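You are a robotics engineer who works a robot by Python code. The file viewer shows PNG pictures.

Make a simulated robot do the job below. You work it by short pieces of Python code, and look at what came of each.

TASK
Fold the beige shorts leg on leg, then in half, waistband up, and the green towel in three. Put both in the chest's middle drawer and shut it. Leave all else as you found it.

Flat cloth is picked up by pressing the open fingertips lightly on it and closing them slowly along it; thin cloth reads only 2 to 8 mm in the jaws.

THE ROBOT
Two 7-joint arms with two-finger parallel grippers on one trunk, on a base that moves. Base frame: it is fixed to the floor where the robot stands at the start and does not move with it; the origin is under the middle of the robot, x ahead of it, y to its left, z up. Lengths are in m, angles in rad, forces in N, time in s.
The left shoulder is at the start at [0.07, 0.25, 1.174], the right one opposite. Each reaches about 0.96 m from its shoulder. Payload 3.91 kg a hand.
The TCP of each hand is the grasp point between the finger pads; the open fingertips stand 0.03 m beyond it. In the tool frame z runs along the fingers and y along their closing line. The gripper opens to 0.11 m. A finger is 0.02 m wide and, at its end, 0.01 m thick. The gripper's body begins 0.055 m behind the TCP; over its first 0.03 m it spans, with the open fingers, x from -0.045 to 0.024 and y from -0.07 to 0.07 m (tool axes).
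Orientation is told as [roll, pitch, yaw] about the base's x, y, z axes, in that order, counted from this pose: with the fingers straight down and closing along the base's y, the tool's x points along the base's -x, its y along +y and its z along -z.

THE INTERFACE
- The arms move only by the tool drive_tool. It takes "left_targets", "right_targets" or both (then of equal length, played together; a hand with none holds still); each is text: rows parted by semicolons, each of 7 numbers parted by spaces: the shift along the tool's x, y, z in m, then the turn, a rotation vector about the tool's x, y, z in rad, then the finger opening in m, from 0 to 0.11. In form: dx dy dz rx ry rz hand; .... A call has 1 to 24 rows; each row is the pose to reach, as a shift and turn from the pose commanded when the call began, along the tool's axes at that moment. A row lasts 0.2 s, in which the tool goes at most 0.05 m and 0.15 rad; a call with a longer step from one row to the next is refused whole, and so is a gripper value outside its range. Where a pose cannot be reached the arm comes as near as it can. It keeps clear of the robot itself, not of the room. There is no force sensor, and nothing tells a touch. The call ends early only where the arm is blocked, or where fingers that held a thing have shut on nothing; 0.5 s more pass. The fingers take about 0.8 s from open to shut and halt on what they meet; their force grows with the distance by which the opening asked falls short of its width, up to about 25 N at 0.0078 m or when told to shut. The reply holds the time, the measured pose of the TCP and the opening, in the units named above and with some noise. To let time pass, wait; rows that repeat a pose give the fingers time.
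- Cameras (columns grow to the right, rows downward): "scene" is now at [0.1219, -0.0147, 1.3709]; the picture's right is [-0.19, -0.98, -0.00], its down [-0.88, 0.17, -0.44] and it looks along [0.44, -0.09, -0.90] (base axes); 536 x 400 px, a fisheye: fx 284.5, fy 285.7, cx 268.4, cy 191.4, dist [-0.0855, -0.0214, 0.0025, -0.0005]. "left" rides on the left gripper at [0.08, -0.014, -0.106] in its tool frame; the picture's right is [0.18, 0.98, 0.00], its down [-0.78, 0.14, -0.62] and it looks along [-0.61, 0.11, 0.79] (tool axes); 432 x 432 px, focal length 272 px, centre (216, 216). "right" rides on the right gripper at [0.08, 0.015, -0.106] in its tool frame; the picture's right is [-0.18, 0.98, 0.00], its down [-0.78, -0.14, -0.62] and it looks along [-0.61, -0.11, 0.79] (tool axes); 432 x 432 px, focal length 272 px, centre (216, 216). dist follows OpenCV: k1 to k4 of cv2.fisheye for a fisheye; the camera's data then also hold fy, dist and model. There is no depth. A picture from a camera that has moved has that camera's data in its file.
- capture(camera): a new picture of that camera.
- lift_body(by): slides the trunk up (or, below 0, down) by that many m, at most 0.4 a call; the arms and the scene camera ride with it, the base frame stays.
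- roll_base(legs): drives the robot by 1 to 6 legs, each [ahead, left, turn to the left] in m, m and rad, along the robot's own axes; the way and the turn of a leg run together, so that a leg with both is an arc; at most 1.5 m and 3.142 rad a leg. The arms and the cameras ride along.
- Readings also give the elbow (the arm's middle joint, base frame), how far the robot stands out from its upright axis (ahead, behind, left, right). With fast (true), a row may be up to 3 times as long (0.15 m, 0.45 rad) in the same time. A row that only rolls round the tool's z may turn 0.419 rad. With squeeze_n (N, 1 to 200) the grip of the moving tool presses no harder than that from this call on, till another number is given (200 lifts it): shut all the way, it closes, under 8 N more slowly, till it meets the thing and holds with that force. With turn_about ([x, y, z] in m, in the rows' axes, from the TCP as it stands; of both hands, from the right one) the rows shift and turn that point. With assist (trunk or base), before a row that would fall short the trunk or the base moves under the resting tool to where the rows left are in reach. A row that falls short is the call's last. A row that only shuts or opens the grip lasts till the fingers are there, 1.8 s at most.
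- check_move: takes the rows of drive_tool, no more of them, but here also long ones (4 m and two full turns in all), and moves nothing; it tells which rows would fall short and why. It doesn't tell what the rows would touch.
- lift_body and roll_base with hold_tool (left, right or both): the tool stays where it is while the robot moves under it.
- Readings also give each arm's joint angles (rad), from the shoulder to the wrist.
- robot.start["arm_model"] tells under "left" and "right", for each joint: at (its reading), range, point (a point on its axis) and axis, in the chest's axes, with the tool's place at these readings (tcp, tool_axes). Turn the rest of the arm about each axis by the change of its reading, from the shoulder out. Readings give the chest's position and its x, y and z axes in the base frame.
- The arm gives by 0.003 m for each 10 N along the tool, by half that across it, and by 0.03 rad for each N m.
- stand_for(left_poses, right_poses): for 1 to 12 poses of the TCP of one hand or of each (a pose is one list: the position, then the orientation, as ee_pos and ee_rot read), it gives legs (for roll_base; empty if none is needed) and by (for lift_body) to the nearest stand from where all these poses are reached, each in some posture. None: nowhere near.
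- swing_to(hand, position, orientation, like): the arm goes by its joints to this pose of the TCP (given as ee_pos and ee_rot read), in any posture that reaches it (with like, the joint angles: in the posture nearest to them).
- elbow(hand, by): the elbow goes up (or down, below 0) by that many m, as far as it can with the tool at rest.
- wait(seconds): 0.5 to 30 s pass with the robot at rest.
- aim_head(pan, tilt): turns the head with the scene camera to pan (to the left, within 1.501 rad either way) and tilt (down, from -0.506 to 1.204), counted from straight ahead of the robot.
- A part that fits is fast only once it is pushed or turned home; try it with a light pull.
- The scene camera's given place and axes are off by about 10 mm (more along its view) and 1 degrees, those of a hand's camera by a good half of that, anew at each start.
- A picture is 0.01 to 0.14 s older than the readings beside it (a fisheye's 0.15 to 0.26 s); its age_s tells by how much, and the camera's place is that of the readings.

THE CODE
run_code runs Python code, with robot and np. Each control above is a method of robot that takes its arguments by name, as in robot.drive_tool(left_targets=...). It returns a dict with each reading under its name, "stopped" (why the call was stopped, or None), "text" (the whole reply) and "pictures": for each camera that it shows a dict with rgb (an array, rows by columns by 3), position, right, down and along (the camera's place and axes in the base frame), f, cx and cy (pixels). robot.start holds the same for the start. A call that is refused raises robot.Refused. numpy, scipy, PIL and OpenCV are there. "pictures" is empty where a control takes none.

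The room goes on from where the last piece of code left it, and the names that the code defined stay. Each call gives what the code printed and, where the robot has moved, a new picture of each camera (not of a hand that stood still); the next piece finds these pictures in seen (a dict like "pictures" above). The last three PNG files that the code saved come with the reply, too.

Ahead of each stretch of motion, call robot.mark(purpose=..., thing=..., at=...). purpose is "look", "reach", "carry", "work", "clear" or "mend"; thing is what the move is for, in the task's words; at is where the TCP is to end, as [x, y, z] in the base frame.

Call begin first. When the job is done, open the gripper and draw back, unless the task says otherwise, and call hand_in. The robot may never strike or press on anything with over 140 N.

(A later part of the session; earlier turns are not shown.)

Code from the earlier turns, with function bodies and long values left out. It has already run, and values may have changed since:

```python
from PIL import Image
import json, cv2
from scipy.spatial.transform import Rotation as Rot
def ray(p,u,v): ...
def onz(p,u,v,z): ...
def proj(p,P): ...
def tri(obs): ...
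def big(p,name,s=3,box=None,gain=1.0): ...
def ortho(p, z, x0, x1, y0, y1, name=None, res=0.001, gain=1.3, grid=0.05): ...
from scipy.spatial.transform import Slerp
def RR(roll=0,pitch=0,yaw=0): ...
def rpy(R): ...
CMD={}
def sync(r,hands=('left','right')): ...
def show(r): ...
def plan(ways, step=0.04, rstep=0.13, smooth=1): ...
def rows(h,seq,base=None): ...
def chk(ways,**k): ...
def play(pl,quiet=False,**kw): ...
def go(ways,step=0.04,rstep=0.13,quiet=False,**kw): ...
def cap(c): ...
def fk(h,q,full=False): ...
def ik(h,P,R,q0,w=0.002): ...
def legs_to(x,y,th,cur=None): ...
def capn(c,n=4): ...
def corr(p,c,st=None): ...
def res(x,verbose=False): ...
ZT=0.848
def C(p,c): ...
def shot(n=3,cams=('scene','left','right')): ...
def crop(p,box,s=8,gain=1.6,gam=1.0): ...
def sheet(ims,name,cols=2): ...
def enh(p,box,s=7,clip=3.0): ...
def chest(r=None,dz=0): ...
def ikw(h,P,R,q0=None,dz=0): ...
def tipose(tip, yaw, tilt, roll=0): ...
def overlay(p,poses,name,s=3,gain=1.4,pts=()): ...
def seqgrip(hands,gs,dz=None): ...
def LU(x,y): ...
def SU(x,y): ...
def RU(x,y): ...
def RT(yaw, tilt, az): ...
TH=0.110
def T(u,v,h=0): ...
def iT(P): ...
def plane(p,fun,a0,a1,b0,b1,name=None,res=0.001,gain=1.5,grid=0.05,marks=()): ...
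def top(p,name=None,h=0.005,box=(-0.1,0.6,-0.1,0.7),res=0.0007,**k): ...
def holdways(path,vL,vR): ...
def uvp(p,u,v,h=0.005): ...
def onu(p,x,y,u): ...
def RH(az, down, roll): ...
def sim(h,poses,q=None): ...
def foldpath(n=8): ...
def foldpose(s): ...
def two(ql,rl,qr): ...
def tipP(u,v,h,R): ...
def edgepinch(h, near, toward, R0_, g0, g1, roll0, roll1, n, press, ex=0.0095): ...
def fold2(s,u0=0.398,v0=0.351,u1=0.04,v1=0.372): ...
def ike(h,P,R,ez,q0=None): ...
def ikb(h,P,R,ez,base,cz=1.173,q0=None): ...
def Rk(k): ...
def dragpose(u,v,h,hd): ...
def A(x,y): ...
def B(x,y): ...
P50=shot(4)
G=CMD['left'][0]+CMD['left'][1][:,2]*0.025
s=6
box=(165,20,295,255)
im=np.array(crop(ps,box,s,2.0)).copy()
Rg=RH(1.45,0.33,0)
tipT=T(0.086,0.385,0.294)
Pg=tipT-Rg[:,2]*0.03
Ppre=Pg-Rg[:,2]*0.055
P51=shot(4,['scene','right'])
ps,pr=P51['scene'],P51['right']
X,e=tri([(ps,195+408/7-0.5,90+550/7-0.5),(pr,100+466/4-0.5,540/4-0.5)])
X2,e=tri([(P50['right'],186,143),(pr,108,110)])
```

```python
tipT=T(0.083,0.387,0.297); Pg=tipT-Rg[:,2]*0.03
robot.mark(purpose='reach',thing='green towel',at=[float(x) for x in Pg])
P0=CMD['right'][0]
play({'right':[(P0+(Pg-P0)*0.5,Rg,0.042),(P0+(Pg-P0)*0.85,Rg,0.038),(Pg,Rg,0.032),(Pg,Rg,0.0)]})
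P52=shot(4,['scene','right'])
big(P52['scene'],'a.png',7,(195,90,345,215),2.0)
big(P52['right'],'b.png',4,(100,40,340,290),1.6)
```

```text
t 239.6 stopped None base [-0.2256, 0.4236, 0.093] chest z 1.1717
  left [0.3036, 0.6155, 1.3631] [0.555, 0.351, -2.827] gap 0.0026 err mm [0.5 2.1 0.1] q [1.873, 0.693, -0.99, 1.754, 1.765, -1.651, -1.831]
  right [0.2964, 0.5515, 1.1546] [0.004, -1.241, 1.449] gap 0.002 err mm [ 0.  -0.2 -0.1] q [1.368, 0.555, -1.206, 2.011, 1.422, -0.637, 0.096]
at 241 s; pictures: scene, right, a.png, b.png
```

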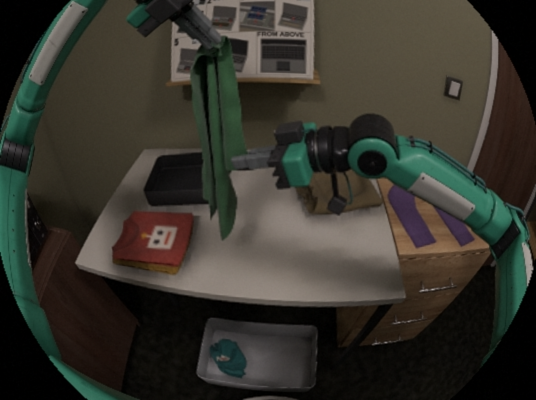

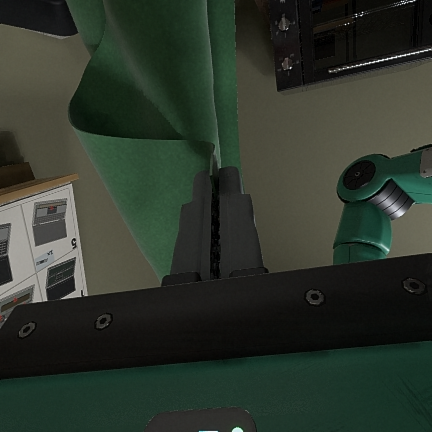

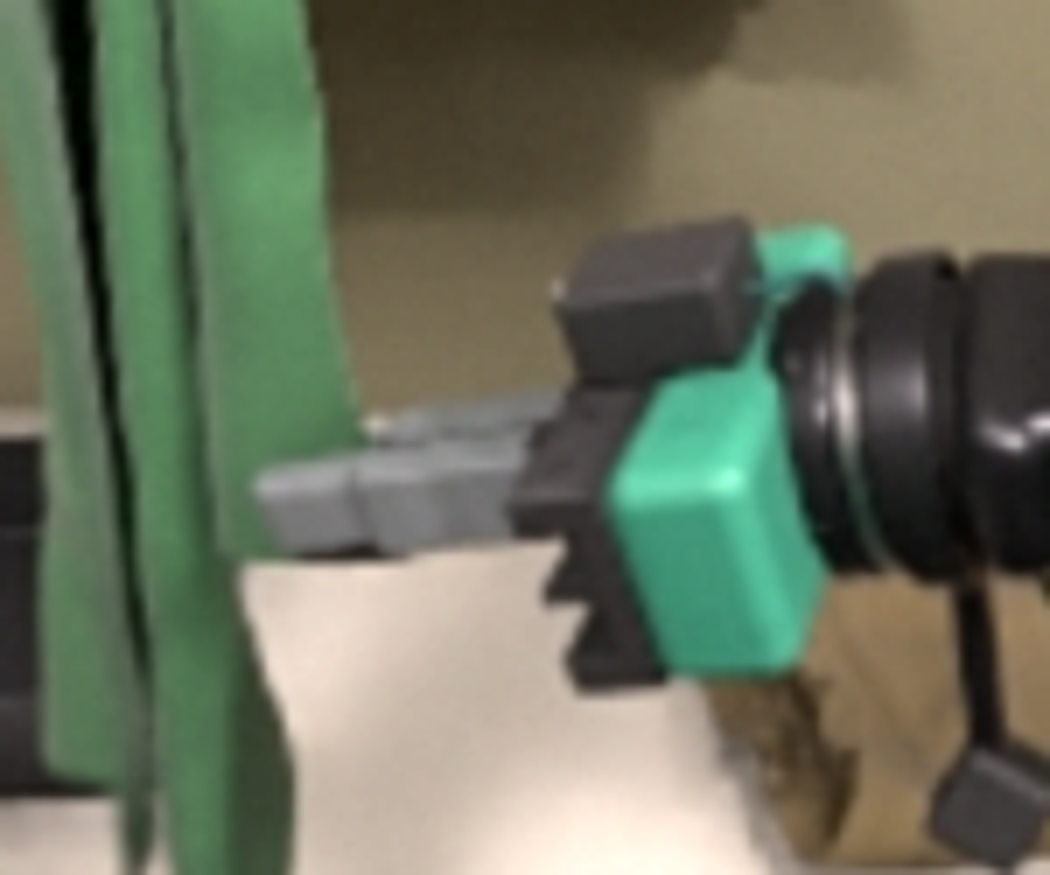

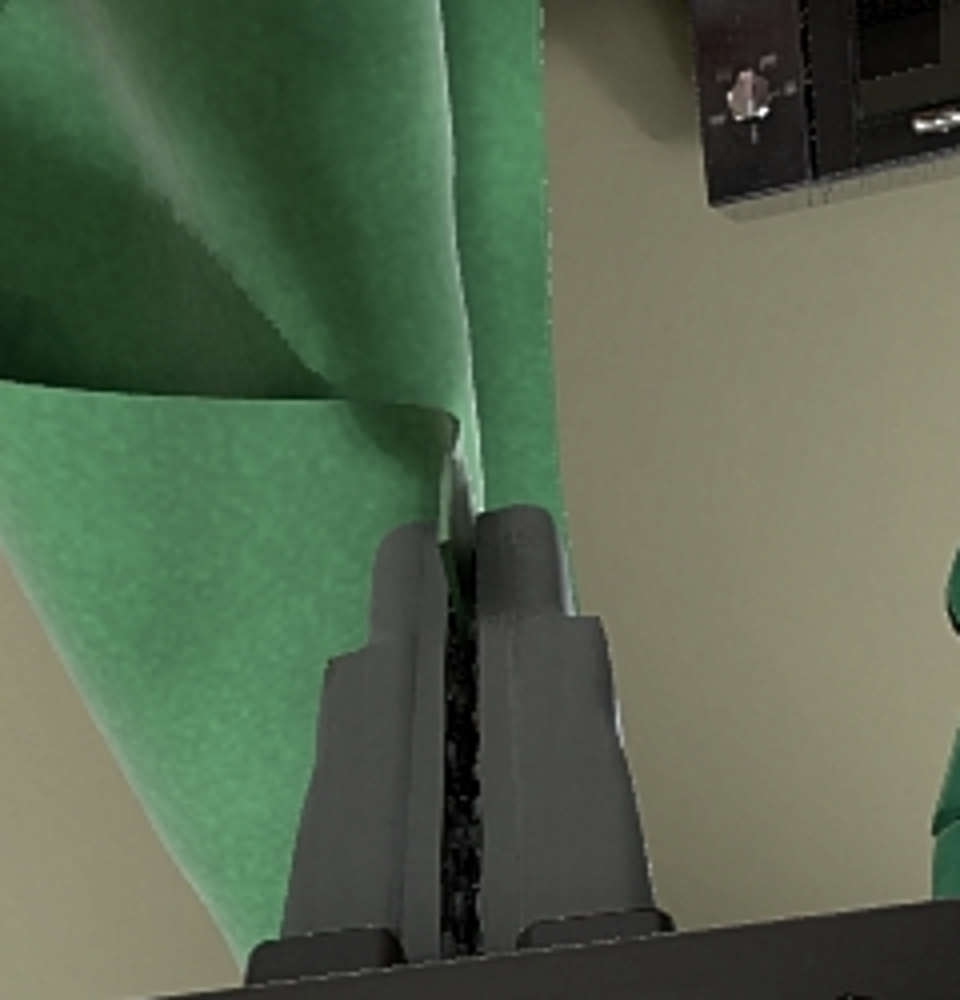

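```python
def slerp(Ra,Rb,s): return Slerp([0,1],Rot.from_matrix([Ra,Rb]))(float(np.clip(s,0,1))).as_matrix()
def tipof(h): return CMD[h][0]+CMD[h][1][:,2]*0.03
tL0,tR0=iT(tipof('left')),iT(tipof('right')); RL0,RR0=CMD['left'][1].copy(),CMD['right'][1].copy()
print(tL0,tR0,np.linalg.norm(tL0-tR0))
RL1=RT(-3.35,0.45,-0.2); RR1=RT(TH+np.pi/2,0.45,0.2)
tL1=np.array([-0.03,0.44,0.39]); D1=0.21
d0=tR0-tL0; a0=np.arctan2(-d0[1],-d0[2])
WL=[];WR=[]
for s in np.linspace(0,1,7)[1:]:
    tl=tL0+(tL1-tL0)*np.array([s,s,s**1.5]); a=a0+(np.pi/2-a0)*s; D=np.linalg.norm(d0)+(D1-np.linalg.norm(d0))*s
    tr=tl+np.array([d0[0]*(1-s),-D*np.sin(a),-D*np.cos(a)])
    Rl,Rr=slerp(RL0,RL1,s),slerp(RR0,RR1,s)
    WL.append((tipP(*tl,Rl),Rl,0)); WR.append((tipP(*tr,Rr),Rr,0)); print(np.round(tl,3),np.round(tr,3))
qL=sim('left',[w[:2] for w in WL]); qR=sim('right',[w[:2] for w in WR])
print('later')
fut=[(-0.03,0.25),(0.0,0.14),(0.12,0.10),(0.25,0.11),(0.17,0.06),(0.11,0.02)]
sim('left',[(tipP(u,0.44,h,RL1),RL1) for u,h in fut],qL); sim('right',[(tipP(u,0.21,h,RR1),RR1) for u,h in fut],qR)
c=chk({'left':WL,'right':WR})
```

```text
[0.1018 0.4062 0.4911] [0.083 0.387 0.297] 0.19597693752598896
[0.08  0.412 0.484] [0.064 0.345 0.298]
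[0.058 0.417 0.472] [0.045 0.306 0.305]
[0.036 0.423 0.455] [0.027 0.273 0.319]
[0.014 0.429 0.436] [0.008 0.248 0.339]
[-0.008  0.434  0.414] [-0.011  0.233  0.364]
[-0.03  0.44  0.39] [-0.03  0.23  0.39]
left [ 1.89  0.7  -1.    1.8   1.77 -1.7  -1.86] 0.0 elbow [-0.08  0.78  0.43] wrist [-0.01  0.5   0.67]
left [ 1.9   0.71 -1.    1.87  1.79 -1.74 -1.89] 0.0 elbow [-0.08  0.78  0.43] wrist [-0.03  0.5   0.66]
left [ 1.9   0.73 -1.01  1.95  1.8  -1.77 -1.91] 0.0 elbow [-0.09  0.79  0.43] wrist [-0.05  0.49  0.65]
left [ 1.91  0.75 -1.02  2.04  1.81 -1.8  -1.92] 0.0 elbow [-0.09  0.8   0.43] wrist [-0.07  0.48  0.63]
left [ 1.91  0.76 -1.03  2.13  1.81 -1.83 -1.93] 0.0 elbow [-0.1   0.8   0.43] wrist [-0.1   0.48  0.61]
left [ 1.9   0.77 -1.04  2.22  1.82 -1.85 -1.94] 0.0 elbow [-0.1   0.8   0.43] wrist [-0.12  0.47  0.59]
right [ 1.47  0.63 -1.22  2.08  1.47 -0.82  0.09] 0.0 elbow [-0.06 -0.19  0.3 ] wrist [0.01 0.16 0.41]
right [ 1.59  0.68 -1.23  2.14  1.53 -1.01  0.09] 0.0 elbow [-0.07 -0.2   0.34] wrist [-0.02  0.15  0.45]
right [ 1.72  0.7  -1.24  2.17  1.6  -1.21  0.08] 0.0 elbow [-0.08 -0.21  0.38] wrist [-0.04  0.15  0.49]
right [ 1.86  0.67 -1.26  2.18  1.67 -1.4   0.08] 0.0 elbow [-0.08 -0.2   0.42] wrist [-0.07  0.16  0.52]
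right [ 1.99  0.6  -1.28  2.16  1.74 -1.58  0.08] 0.0 elbow [-0.08 -0.18  0.47] wrist [-0.1   0.18  0.56]
right [ 2.11  0.5  -1.3   2.11  1.8  -1.75  0.08] 0.0 elbow [-0.08 -0.14  0.51] wrist [-0.13  0.22  0.59]
later
left [ 1.66  0.86 -1.19  2.46  1.52 -1.69 -1.87] 0.0 elbow [-0.1   0.83  0.35] wrist [-0.12  0.47  0.45]
left [ 1.44  0.9  -1.37  2.45  1.16 -1.55 -1.92] 0.0 elbow [-0.11  0.84  0.29] wrist [-0.09  0.47  0.34]
left [ 1.38  0.83 -1.42  2.1   1.09 -1.39 -2.16] 0.0 elbow [-0.1   0.82  0.27] wrist [0.03 0.47 0.3 ]
left [ 1.42  0.67 -1.4   1.68  1.17 -1.31 -2.43] 0.0 elbow [-0.06  0.77  0.28] wrist [0.16 0.47 0.31]
left [ 1.33  0.77 -1.44  1.94  1.05 -1.3  -2.25] 0.0 elbow [-0.09  0.8   0.25] wrist [0.08 0.47 0.26]
left [ 1.24  0.83 -1.49  2.1   0.92 -1.3  -2.13] 0.0 elbow [-0.11  0.82  0.23] wrist [0.02 0.47 0.22]
right [ 1.91  0.57 -1.47  2.36  1.53 -1.62  0.21] 0.0 elbow [-0.06 -0.16  0.44] wrist [-0.13  0.2   0.45]
right [ 1.72  0.57 -1.67  2.35  1.2  -1.52  0.22] 0.0 elbow [-0.05 -0.16  0.37] wrist [-0.1   0.2   0.34]
right [ 1.65  0.56 -1.73  2.02  1.13 -1.36 -0.05] 0.0 elbow [-0.04 -0.16  0.35] wrist [0.02 0.2  0.3 ]
right [ 1.63  0.45 -1.69  1.6   1.22 -1.26 -0.36] 0.0 elbow [-0.02 -0.12  0.34] wrist [0.15 0.2  0.31]
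right [ 1.57  0.52 -1.74  1.85  1.08 -1.28 -0.14] 0.0 elbow [-0.03 -0.15  0.32] wrist [0.07 0.2  0.26]
right [ 1.5   0.55 -1.79  2.01  0.95 -1.31  0.01] 0.0 elbow [-0.04 -0.16  0.3 ] wrist [0.01 0.2  0.22]
10 rows: every row is in reach
at 241 s; pictures: scene
```

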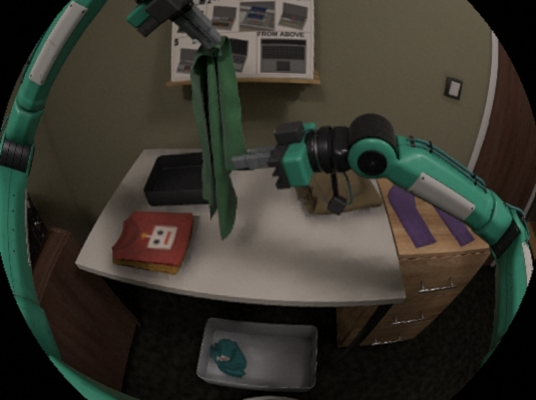

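```python
robot.mark(purpose='work',thing='green towel',at=[float(x) for x in WR[-1][0]])
go({'left':WL,'right':WR},step=0.03,rstep=0.1)
P53=shot(4)
big(P53['scene'],'a.png',4,(150,60,400,340),2.0)
```

```text
t 244.9 stopped None base [-0.2256, 0.4236, 0.093] chest z 1.1715
  left [0.1687, 0.624, 1.2653] [0.0, 0.45, 2.934] gap 0.0026 err mm [-0.2  1.3  0.3] q [2.014, 0.822, -1.161, 2.231, 1.855, -1.763, -1.962]
  right [0.1912, 0.4094, 1.264] [-0.447, -0.038, 1.691] gap 0.002 err mm [-0.7  0.6 -1. ] q [2.122, 0.496, -1.304, 2.115, 1.812, -1.745, 0.084]
at 247 s; pictures: scene, right, left, a.png
```

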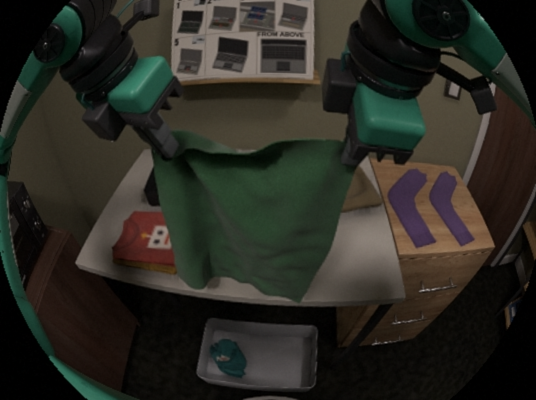

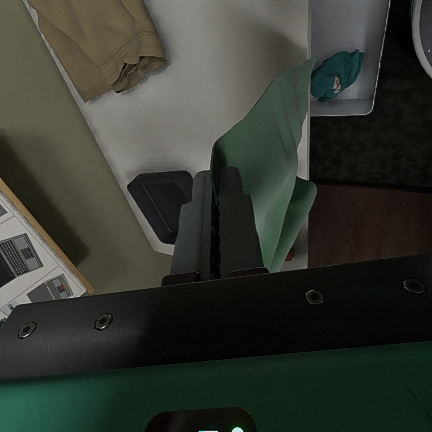

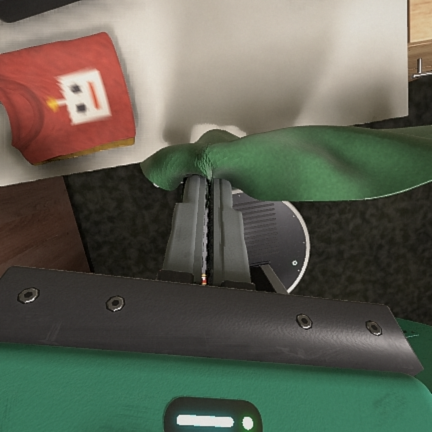

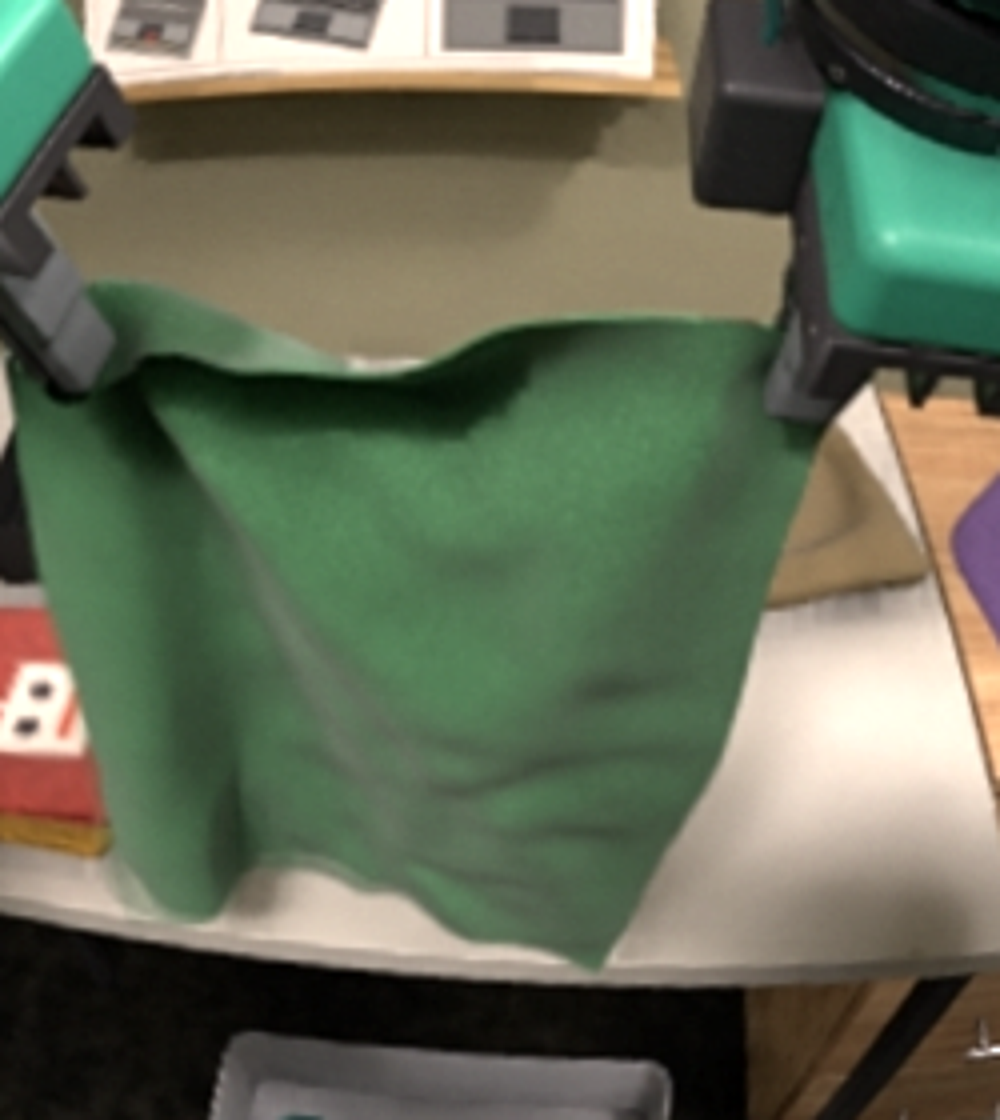

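```python
ps,pr,pl_=P53['scene'],P53['right'],P53['left']
big(pr,'a.png',5,(190,40,340,280),1.7)
big(pl_,'b.png',4,(120,100,432,240),1.4)
big(ps,'c.png',8,(140,115,260,305),2.4)
X,e=tri([(ps,150+598/4-0.5,60+970/4-0.5),(pr,314,59)]); print('bottom right',np.round(iT(X),3),e,np.linalg.norm(X-tipof('right')))
X,e=tri([(ps,150+200/4-0.5,60+920/4-0.5),(pr,316,186)]); print('bottom left fold',np.round(iT(X),3),e,np.linalg.norm(X-tipof('left')))
```

```text
bottom right [-0.016  0.262  0.017] [array([0.2, 0.2]), array([-0.2,  0.3])] 0.3746811082298648
bottom left fold [-0.032  0.463  0.065] [array([0.3, 0.5]), array([-0.4,  0.5])] 0.3255329209144354
at 247 s; pictures: a.png, b.png, c.png
```

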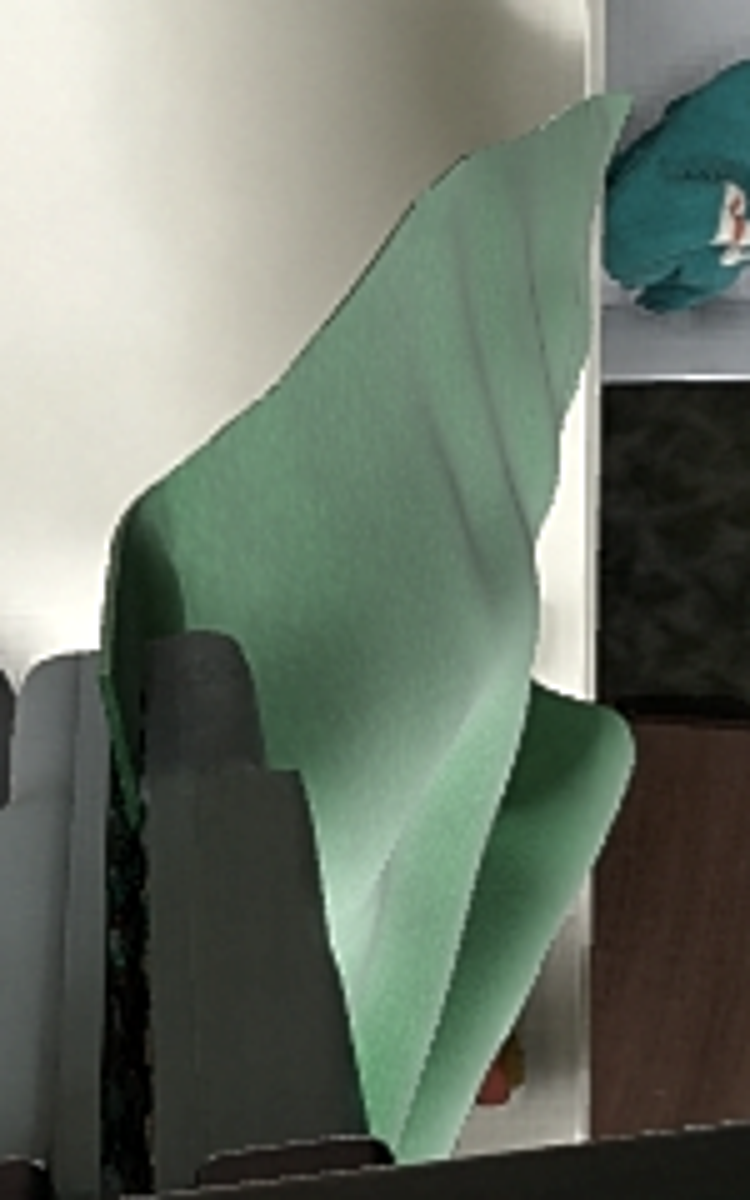

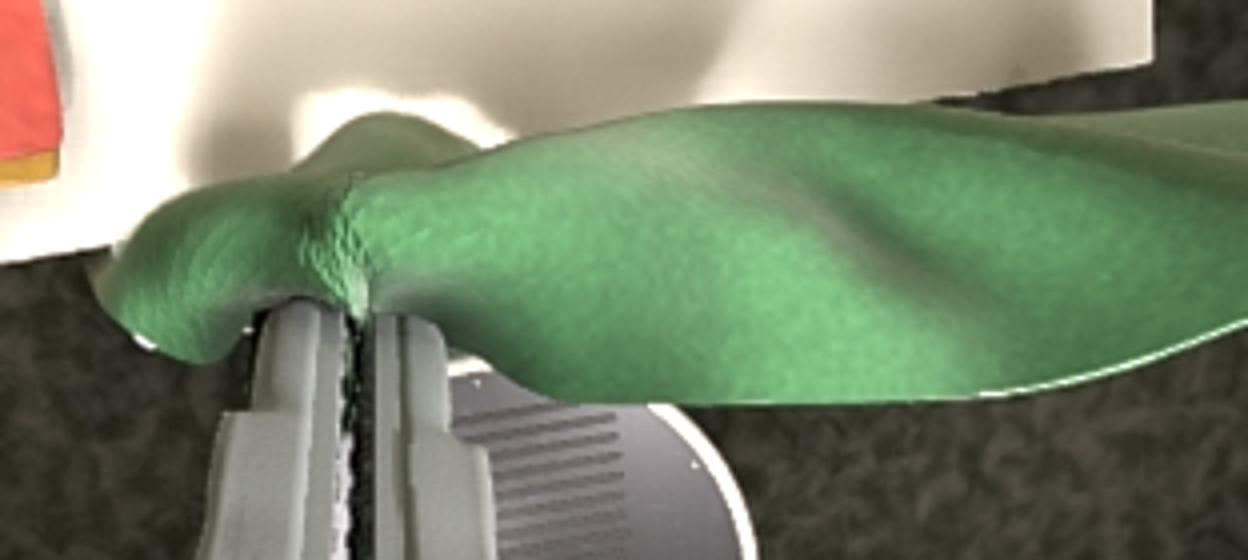

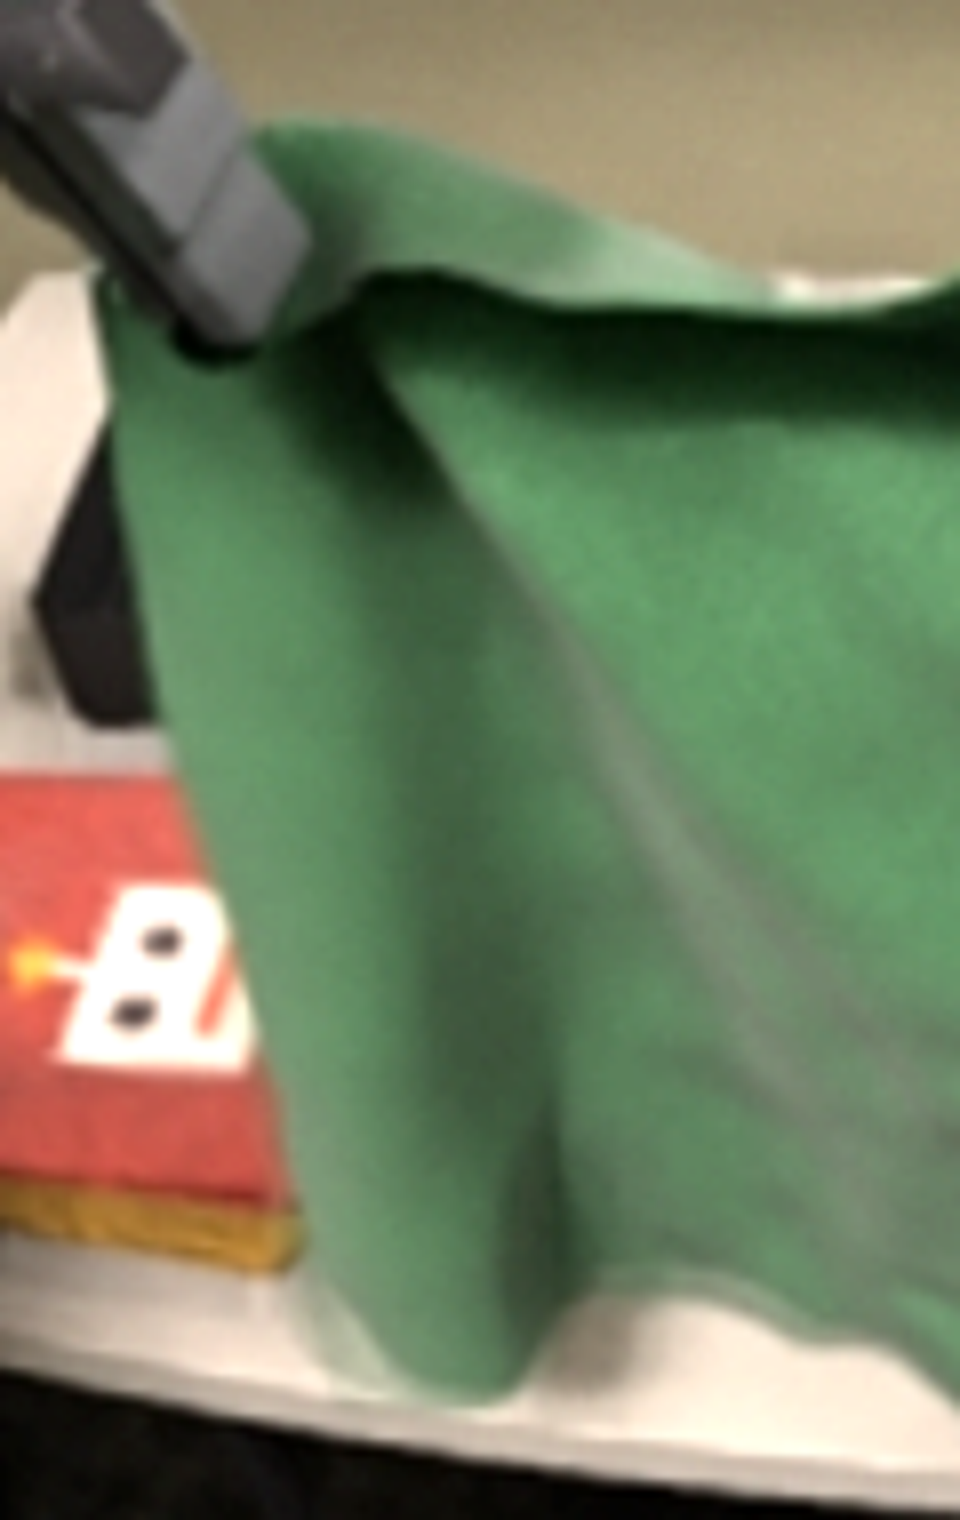

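```python
robot.mark(purpose='carry',thing='green towel',at=[float(x) for x in tipP(0.26,0.20,0.15,RR1)])
r=robot.roll_base(legs=[[-0.07,0,0]]); sync(r,('left','right')); show(r)
CMD['left'][2]=0; CMD['right'][2]=0
print(iT(tipof('left')),iT(tipof('right')))
pathR=[(-0.095,0.215,0.30),(-0.075,0.20,0.18),(-0.035,0.20,0.125),(0.06,0.20,0.10),(0.17,0.20,0.12),(0.26,0.20,0.15)]
pathL=[(-0.10,0.434,0.28),(-0.085,0.421,0.155),(-0.048,0.421,0.103),(0.04,0.421,0.087),(0.148,0.421,0.108),(0.238,0.421,0.138)]
WL=[(tipP(*p,RL1),RL1,0) for p in pathL]; WR=[(tipP(*p,RR1),RR1,0) for p in pathR]
c=chk({'left':WL,'right':WR},step=[0.035,0.035,0.03,0.025,0.025,0.02])
if 'short' not in c['text']:
    go({'left':WL,'right':WR},step=[0.035,0.035,0.03,0.025,0.025,0.02])
    P54=shot(4)
    big(P54['scene'],'a.png',5,(160,130,360,330),2.0)
```

```text
t 249.0 stopped None base [-0.295, 0.4186, 0.098] chest z 1.1714
  left [0.0979, 0.617, 1.2648] [0.0, 0.45, 2.934] gap 0.0026 err mm [0. 0. 0.] q [2.014, 0.822, -1.162, 2.229, 1.854, -1.763, -1.962]
  right [0.1205, 0.4026, 1.2646] [-0.445, -0.038, 1.693] gap 0.002 err mm [0. 0. 0.] q [2.121, 0.496, -1.304, 2.114, 1.812, -1.745, 0.082]
[-0.1012  0.442   0.3898] [-0.1018  0.2317  0.3895]
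23 rows: every row is in reach
t 254.4 stopped None base [-0.2947, 0.4186, 0.098] chest z 1.1725
  left [0.4379, 0.6335, 1.0133] [-0.005, 0.452, 2.93] gap 0.0026 err mm [0.5 0.2 0.3] q [1.559, 0.559, -1.511, 1.457, 1.286, -1.248, -2.515]
  right [0.4841, 0.4111, 1.0252] [-0.45, -0.04, 1.684] gap 0.002 err mm [0.6 0.3 0.2] q [1.663, 0.365, -1.651, 1.299, 1.316, -1.248, -0.586]
at 255 s; pictures: scene, right, left, a.png
```

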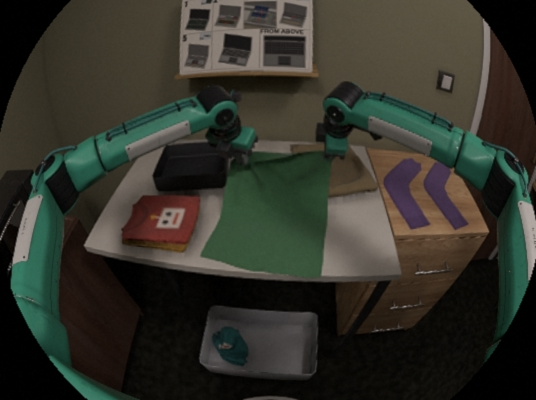

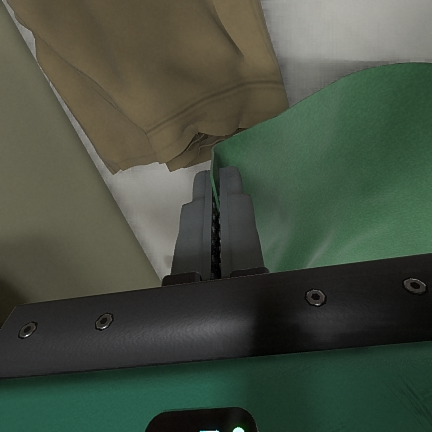

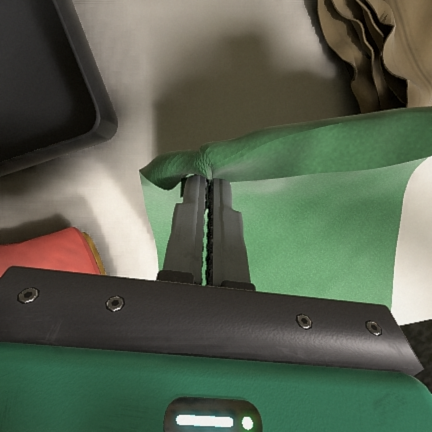

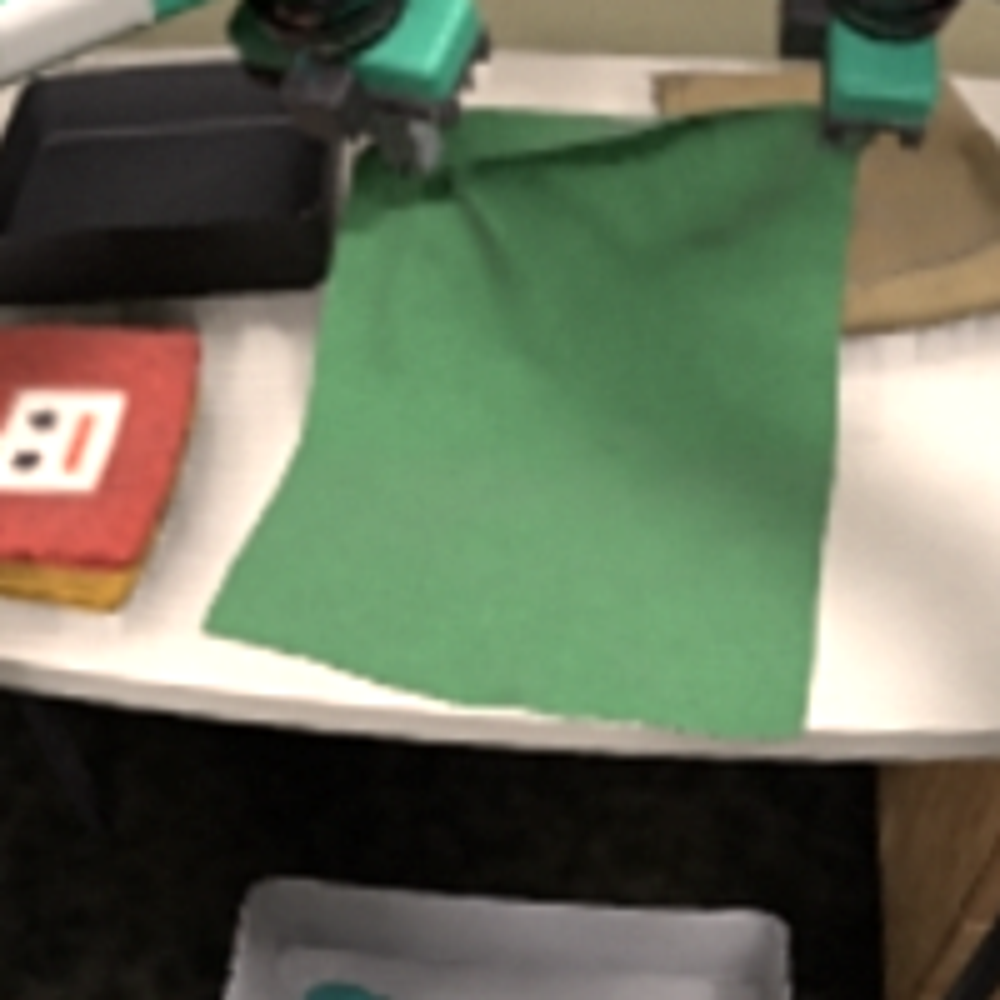

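```python
ps,pr,pl_=P54['scene'],P54['right'],P54['left']
top(ps,'a.png',h=0.002,box=(-0.06,0.40,0.05,0.60),res=0.0005,gain=1.8)
for nm,(x,y) in {'hemL':(203,630),'hemM':(450,702),'hemR':(803,738),'sideL':(303,440),'sideR':(822,560),'tableedge':(900,735),'tableedgeL':(200,682)}.items():
    print(nm,uvp(ps,160+x/5-0.5,130+y/5-0.5,0.002))
big(pl_,'b.png',4,(110,90,432,320),1.2)
big(pr,'c.png',4,(160,40,432,300),1.5)
```

```text
[0, 0, 0],
        [1, 1, 0]],

       [[0, 0, 0],
        [1, 0, 0],
        [0, 0, 0],
        ...,
        [0, 0, 0],
        [0, 0, 0],
        [0, 0, 0]],

       ...,

       [[0, 0, 0],
        [0, 0, 0],
        [0, 0, 0],
        ...,
        [0, 0, 0],
        [0, 1, 0],
        [0, 0, 0]],

       [[1, 0, 0],
        [1, 0, 0],
        [0, 0, 0],
        ...,
        [0, 0, 0],
        [0, 0, 0],
        [0, 0, 0]],

       [[0, 1, 0],
        [1, 1, 1],
        [0, 0, 0],
        ...,
        [0, 0, 0],
        [0, 0, 0],
        [0, 0, 0]]], shape=(400, 536, 3), dtype=uint8)}, np.float64(46.228867800393886), np.float64(60.290051575739))
hemM ({'position': array([-0.1363,  0.4429,  1.4015]), 'right': array([ 0.1908, -0.9816, -0.0101]), 'down': array([-0.6335, -0.1152, -0.7651]), 'along': array([ 0.7499,  0.1524, -0.6438]), 'f': 284.5, 'cx': 268.4, 'cy': 191.4, 'fy': 285.7, 'dist': array([-0.0855, -0.0214,  0.0025, -0.0005]), 'model': 'fisheye', 'age_s': 0.239, 'rgb': array([[[0, 0, 0],
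        [0, 0, 0],
        [0, 0, 0],
        ...,
        [0, 0, 0],
        [1, 0, 0],
        [0, 1, 1]],

       [[0, 0, 0],
        [0, 0, 0],
        [0, 0, 0],
        ...,
        [0, 0, 0],
        [0, 0, 0],
        [1, 1, 0]],

       [[0, 0, 0],
        [1, 0, 0],
        [0, 0, 0],
        ...,
        [0, 0, 0],
        [0, 0, 0],
        [0, 0, 0]],

       ...,

       [[0, 0, 0],
        [0, 0, 0],
        [0, 0, 0],
        ...,
        [0, 0, 0],
        [0, 1, 0],
        [0, 0, 0]],

       [[1, 0, 0],
        [1, 0, 0],
        [0, 0, 0],
        ...,
        [0, 0, 0],
        [0, 0, 0],
        [0, 0, 0]],

       [[0, 1, 0],
        [1, 1, 1],
        [0, 0, 0],
        ...,
        [0, 0, 0],
        [0, 0, 0],
        [0, 0, 0]]], shape=(400, 536, 3), dtype=uint8)}, np.float64(64.65340407977936), np.float64(49.467785863849855))
hemR ({'position': array([-0.1363,  0.4429,  1.4015]), 'right': array([ 0.1908, -0.9816, -0.0101]), 'down': array([-0.6335, -0.1152, -0.7651]), 'along': array([ 0.7499,  0.1524, -0.6438]), 'f': 284.5, 'cx': 268.4, 'cy': 191.4, 'fy': 285.7, 'dist': array([-0.0855, -0.0214,  0.0025, -0.0005]), 'model': 'fisheye', 'age_s': 0.239, 'rgb': array([[[0, 0, 0],
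        [0, 0, 0],
        [0, 0, 0],
        ...,
        [0, 0, 0],
        [1, 0, 0],
        [0, 1, 1]],

       [[0, 0, 0],
        [0, 0, 0],
        [0, 0, 0],
        ...,
        [0, 0, 0],
        [0, 0, 0],
        [1, 1, 0]],

       [[0, 0, 0],
        [1, 0, 0],
        [0, 0, 0],
        ...,
        [0, 0, 0],
        [0, 0, 0],
        [0, 0, 0]],

       ...,

       [[0, 0, 0],
        [0, 0, 0],
        [0, 0, 0],
        ...,
        [0, 0, 0],
        [0, 1, 0],
        [0, 0, 0]],

       [[1, 0, 0],
        [1, 0, 0],
        [0, 0, 0],
        ...,
        [0, 0, 0],
        [0, 0, 0],
        [0, 0, 0]],

       [[0, 1, 0],
        [1, 1, 1],
        [0, 0, 0],
        ...,
        [0, 0, 0],
        [0, 0, 0],
        [0, 0, 0]]], shape=(400, 536, 3), dtype=uint8)}, np.float64(91.57614410471004), np.float64(36.4234161147092))
sideL ({'position': array([-0.1363,  0.4429,  1.4015]), 'right': array([ 0.1908, -0.9816, -0.0101]), 'down': array([-0.6335, -0.1152, -0.7651]), 'along': array([ 0.7499,  0.1524, -0.6438]), 'f': 284.5, 'cx': 268.4, 'cy': 191.4, 'fy': 285.7, 'dist': array([-0.0855, -0.0214,  0.0025, -0.0005]), 'model': 'fisheye', 'age_s': 0.239, 'rgb': array([[[0, 0, 0],
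        [0, 0, 0],
        [0, 0, 0],
        ...,
        [0, 0, 0],
        [1, 0, 0],
        [0, 1, 1]],

       [[0, 0, 0],
        [0, 0, 0],
        [0, 0, 0],
        ...,
        [0, 0, 0],
        [0, 0, 0],
        [1, 1, 0]],

       [[0, 0, 0],
        [1, 0, 0],
        [0, 0, 0],
        ...,
        [0, 0, 0],
        [0, 0, 0],
        [0, 0, 0]],

       ...,

       [[0, 0, 0],
        [0, 0, 0],
        [0, 0, 0],
        ...,
        [0, 0, 0],
        [0, 1, 0],
        [0, 0, 0]],

       [[1, 0, 0],
        [1, 0, 0],
        [0, 0, 0],
        ...,
        [0, 0, 0],
        [0, 0, 0],
        [0, 0, 0]],

       [[0, 1, 0],
        [1, 1, 1],
        [0, 0, 0],
        ...,
        [0, 0, 0],
        [0, 0, 0],
        [0, 0, 0]]], shape=(400, 536, 3), dtype=uint8)}, np.float64(75.44308962765527), np.float64(43.97917175209679))
sideR ({'position': array([-0.1363,  0.4429,  1.4015]), 'right': array([ 0.1908, -0.9816, -0.0101]), 'down': array([-0.6335, -0.1152, -0.7651]), 'along': array([ 0.7499,  0.1524, -0.6438]), 'f': 284.5, 'cx': 268.4, 'cy': 191.4, 'fy': 285.7, 'dist': array([-0.0855, -0.0214,  0.0025, -0.0005]), 'model': 'fisheye', 'age_s': 0.239, 'rgb': array([[[0, 0, 0],
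        [0, 0, 0],
        [0, 0, 0],
        ...,
        [0, 0, 0],
        [1, 0, 0],
        [0, 1, 1]],

       [[0, 0, 0],
        [0, 0, 0],
        [0, 0, 0],
        ...,
        [0, 0, 0],
        [0, 0, 0],
        [1, 1, 0]],

       [[0, 0, 0],
        [1, 0, 0],
        [0, 0, 0],
        ...,
        [0, 0, 0],
        [0, 0, 0],
        [0, 0, 0]],

       ...,

       [[0, 0, 0],
        [0, 0, 0],
        [0, 0, 0],
        ...,
        [0, 0, 0],
        [0, 1, 0],
        [0, 0, 0]],

       [[1, 0, 0],
        [1, 0, 0],
        [0, 0, 0],
        ...,
        [0, 0, 0],
        [0, 0, 0],
        [0, 0, 0]],

       [[0, 1, 0],
        [1, 1, 1],
        [0, 0, 0],
        ...,
        [0, 0, 0],
        [0, 0, 0],
        [0, 0, 0]]], shape=(400, 536, 3), dtype=uint8)}, np.float64(110.25860892499293), np.float64(28.974945066812637))
tableedge ({'position': array([-0.1363,  0.4429,  1.4015]), 'right': array([ 0.1908, -0.9816, -0.0101]), 'down': array([-0.6335, -0.1152, -0.7651]), 'along': array([ 0.7499,  0.1524, -0.6438]), 'f': 284.5, 'cx': 268.4, 'cy': 191.4, 'fy': 285.7, 'dist': array([-0.0855, -0.0214,  0.0025, -0.0005]), 'model': 'fisheye', 'age_s': 0.239, 'rgb': array([[[0, 0, 0],
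        [0, 0, 0],
        [0, 0, 0],
        ...,
        [0, 0, 0],
        [1, 0, 0],
        [0, 1, 1]],

       [[0, 0, 0],
        [0, 0, 0],
        [0, 0, 0],
        ...,
        [0, 0, 0],
        [0, 0, 0],
        [1, 1, 0]],

       [[0, 0, 0],
        [1, 0, 0],
        [0, 0, 0],
        ...,
        [0, 0, 0],
        [0, 0, 0],
        [0, 0, 0]],

       ...,

       [[0, 0, 0],
        [0, 0, 0],
        [0, 0, 0],
        ...,
        [0, 0, 0],
        [0, 1, 0],
        [0, 0, 0]],

       [[1, 0, 0],
        [1, 0, 0],
        [0, 0, 0],
        ...,
        [0, 0, 0],
        [0, 0, 0],
        [0, 0, 0]],

       [[0, 1, 0],
        [1, 1, 1],
        [0, 0, 0],
        ...,
        [0, 0, 0],
        [0, 0, 0],
        [0, 0, 0]]], shape=(400, 536, 3), dtype=uint8)}, np.float64(99.17808826871047), np.float64(33.23638330193117))
tableedgeL ({'position': array([-0.1363,  0.4429,  1.4015]), 'right': array([ 0.1908, -0.9816, -0.0101]), 'down': array([-0.6335, -0.1152, -0.7651]), 'along': array([ 0.7499,  0.1524, -0.6438]), 'f': 284.5, 'cx': 268.4, 'cy': 191.4, 'fy': 285.7, 'dist': array([-0.0855, -0.0214,  0.0025, -0.0005]), 'model': 'fisheye', 'age_s': 0.239, 'rgb': array([[[0, 0, 0],
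        [0, 0, 0],
        [0, 0, 0],
        ...,
        [0, 0, 0],
        [1, 0, 0],
        [0, 1, 1]],

       [[0, 0, 0],
        [0, 0, 0],
        [0, 0, 0],
        ...,
        [0, 0, 0],
        [0, 0, 0],
        [1, 1, 0]],

       [[0, 0, 0],
        [1, 0, 0],
        [0, 0, 0],
        ...,
        [0, 0, 0],
        [0, 0, 0],
        [0, 0, 0]],

       ...,

       [[0, 0, 0],
        [0, 0, 0],
        [0, 0, 0],
        ...,
        [0, 0, 0],
        [0, 1, 0],
        [0, 0, 0]],

       [[1, 0, 0],
        [1, 0, 0],
        [0, 0, 0],
        ...,
        [0, 0, 0],
        [0, 0, 0],
        [0, 0, 0]],

       [[0, 1, 0],
        [1, 1, 1],
        [0, 0, 0],
        ...,
        [0, 0, 0],
        [0, 0, 0],
        [0, 0, 0]]], shape=(400, 536, 3), dtype=uint8)}, np.float64(41.749284931108264), np.float64(63.18003831853244))
at 255 s; pictures: a.png, b.png, c.png
```

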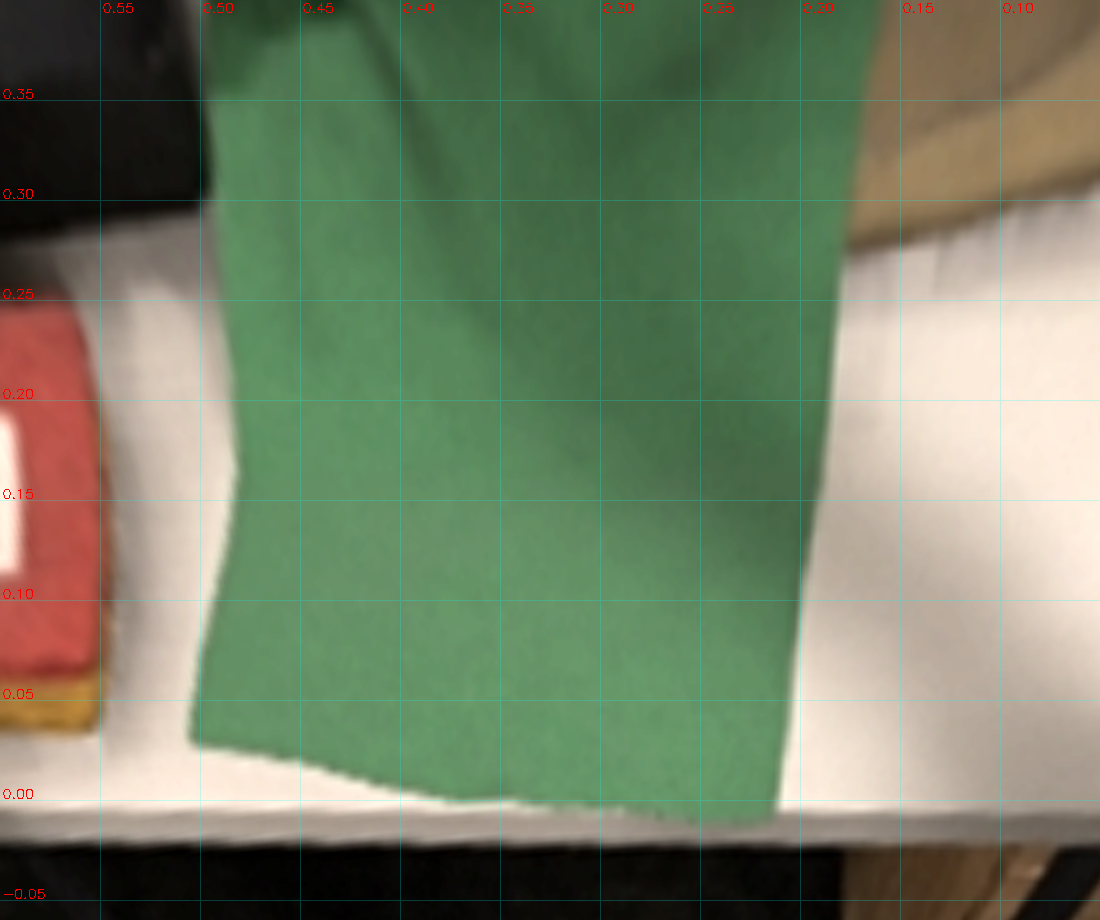

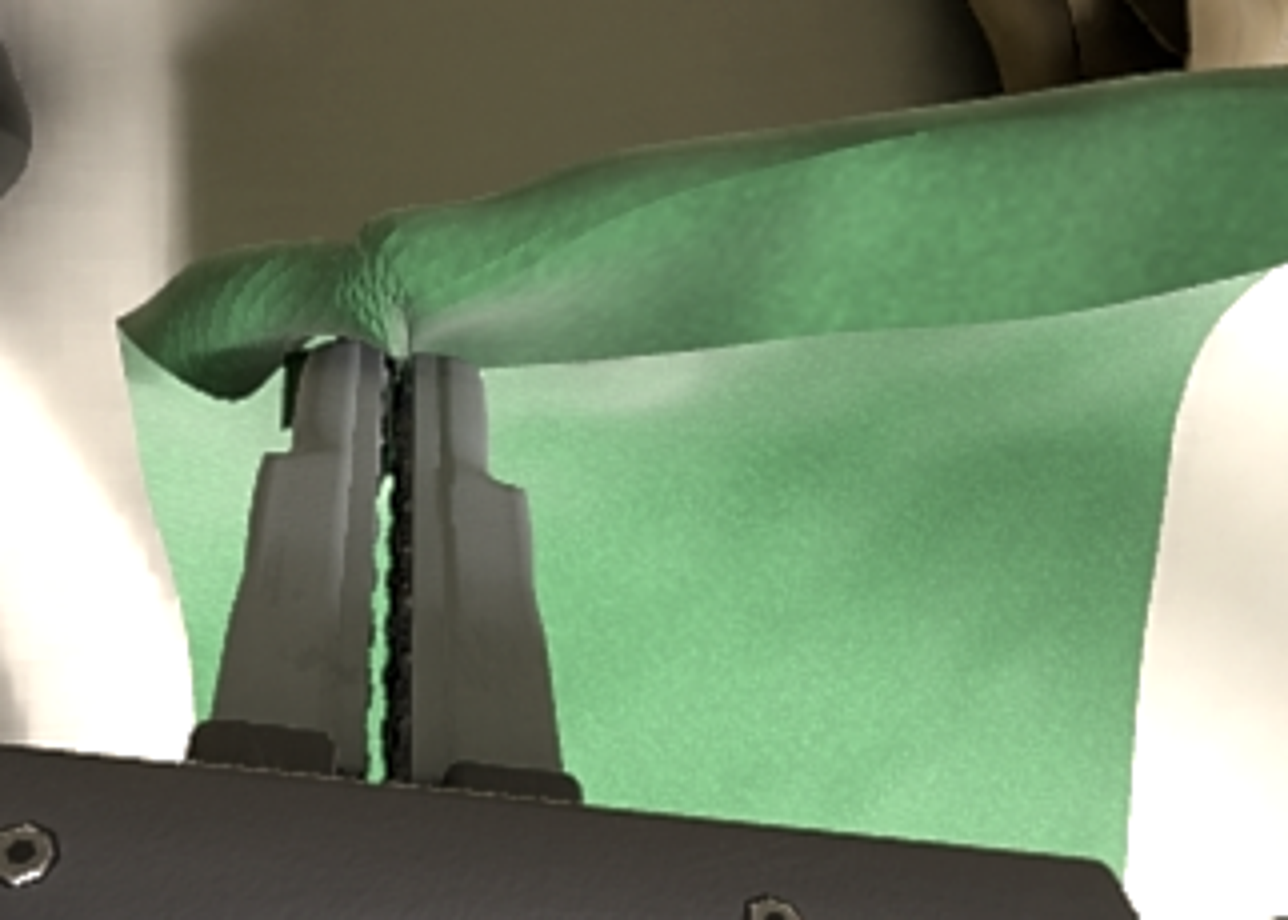

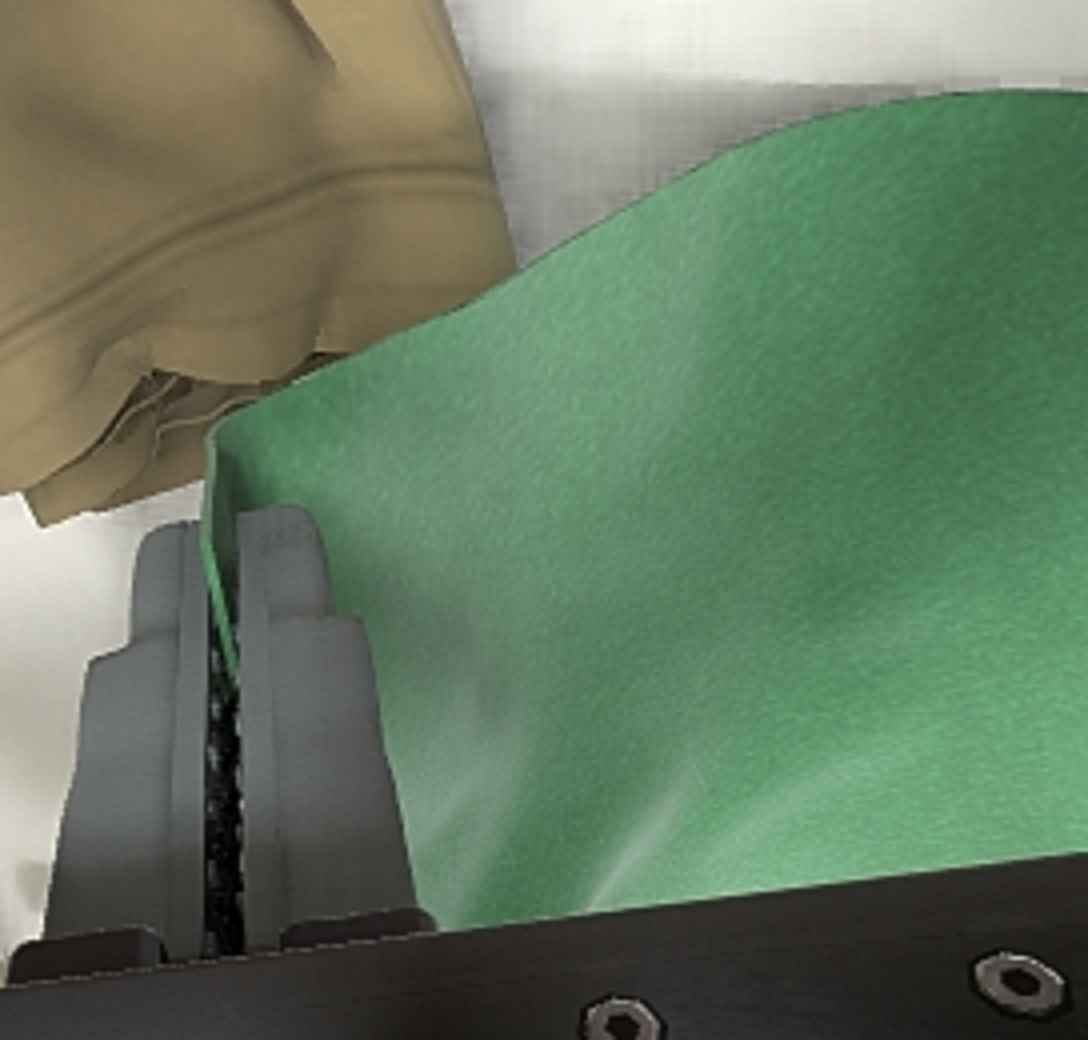

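```python
def pxuv(p,x,y,h=0.002): return np.round(iT(onz(p,x,y,ZT+h)),4)
A=np.array([-0.012,0.212]); B=np.array([0.029,0.505]); phi=0.13
e1=np.array([np.cos(phi),-np.sin(phi)]); e2=np.array([np.sin(phi),np.cos(phi)])
res=0.0005; box=(0.15,0.45,0.05,0.55)
def drawtop(p,name,h,box,res,polys,gain=1.8):
    top(p,name,h=h,box=box,res=res,gain=gain)
    im=np.array(Image.open(name).convert('RGB')).copy()
    for poly,col in polys:
        q=np.array([[(box[3]-v)/res,(box[1]-u)/res] for u,v in poly]).astype(np.int32); cv2.polylines(im,[q],False,col,1)
    Image.fromarray(im).save(name)
drawtop(P50['scene'],'a.png',0.005,box,res,[([A+0.268*e1,B+0.268*e1],(255,0,0))])
drawtop(P53['right'],'b.png',0.005,box,res,[([A+0.268*e1,B+0.268*e1],(255,0,0))],gain=1.4)
# corner inside the right jaws
R_,P_=CMD['right'][1],CMD['right'][0]; o=R_.T@(np.array(pr['position'])-P_)
for px in [(219,212),(212,176),(213,147)]:
    d=R_.T@ray(pr,*px)
    print(px,[np.round(o+d*(x-o[0])/d[0],4) for x in (0.01,0.015,0.02)])
```

```text
(219, 212) [array([ 0.01  ,  0.0009, -0.0086]), array([ 0.015 ,  0.0018, -0.0153]), array([ 0.02  ,  0.0028, -0.022 ])]
(212, 176) [array([ 0.01  , -0.0026,  0.0232]), array([ 0.015 , -0.0014,  0.0141]), array([ 0.02  , -0.0002,  0.005 ])]
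(213, 147) [array([ 0.01  , -0.0025,  0.0592]), array([ 0.015 , -0.0013,  0.0475]), array([ 0.02  , -0.0001,  0.0358])]
at 255 s; pictures: a.png, b.png
```

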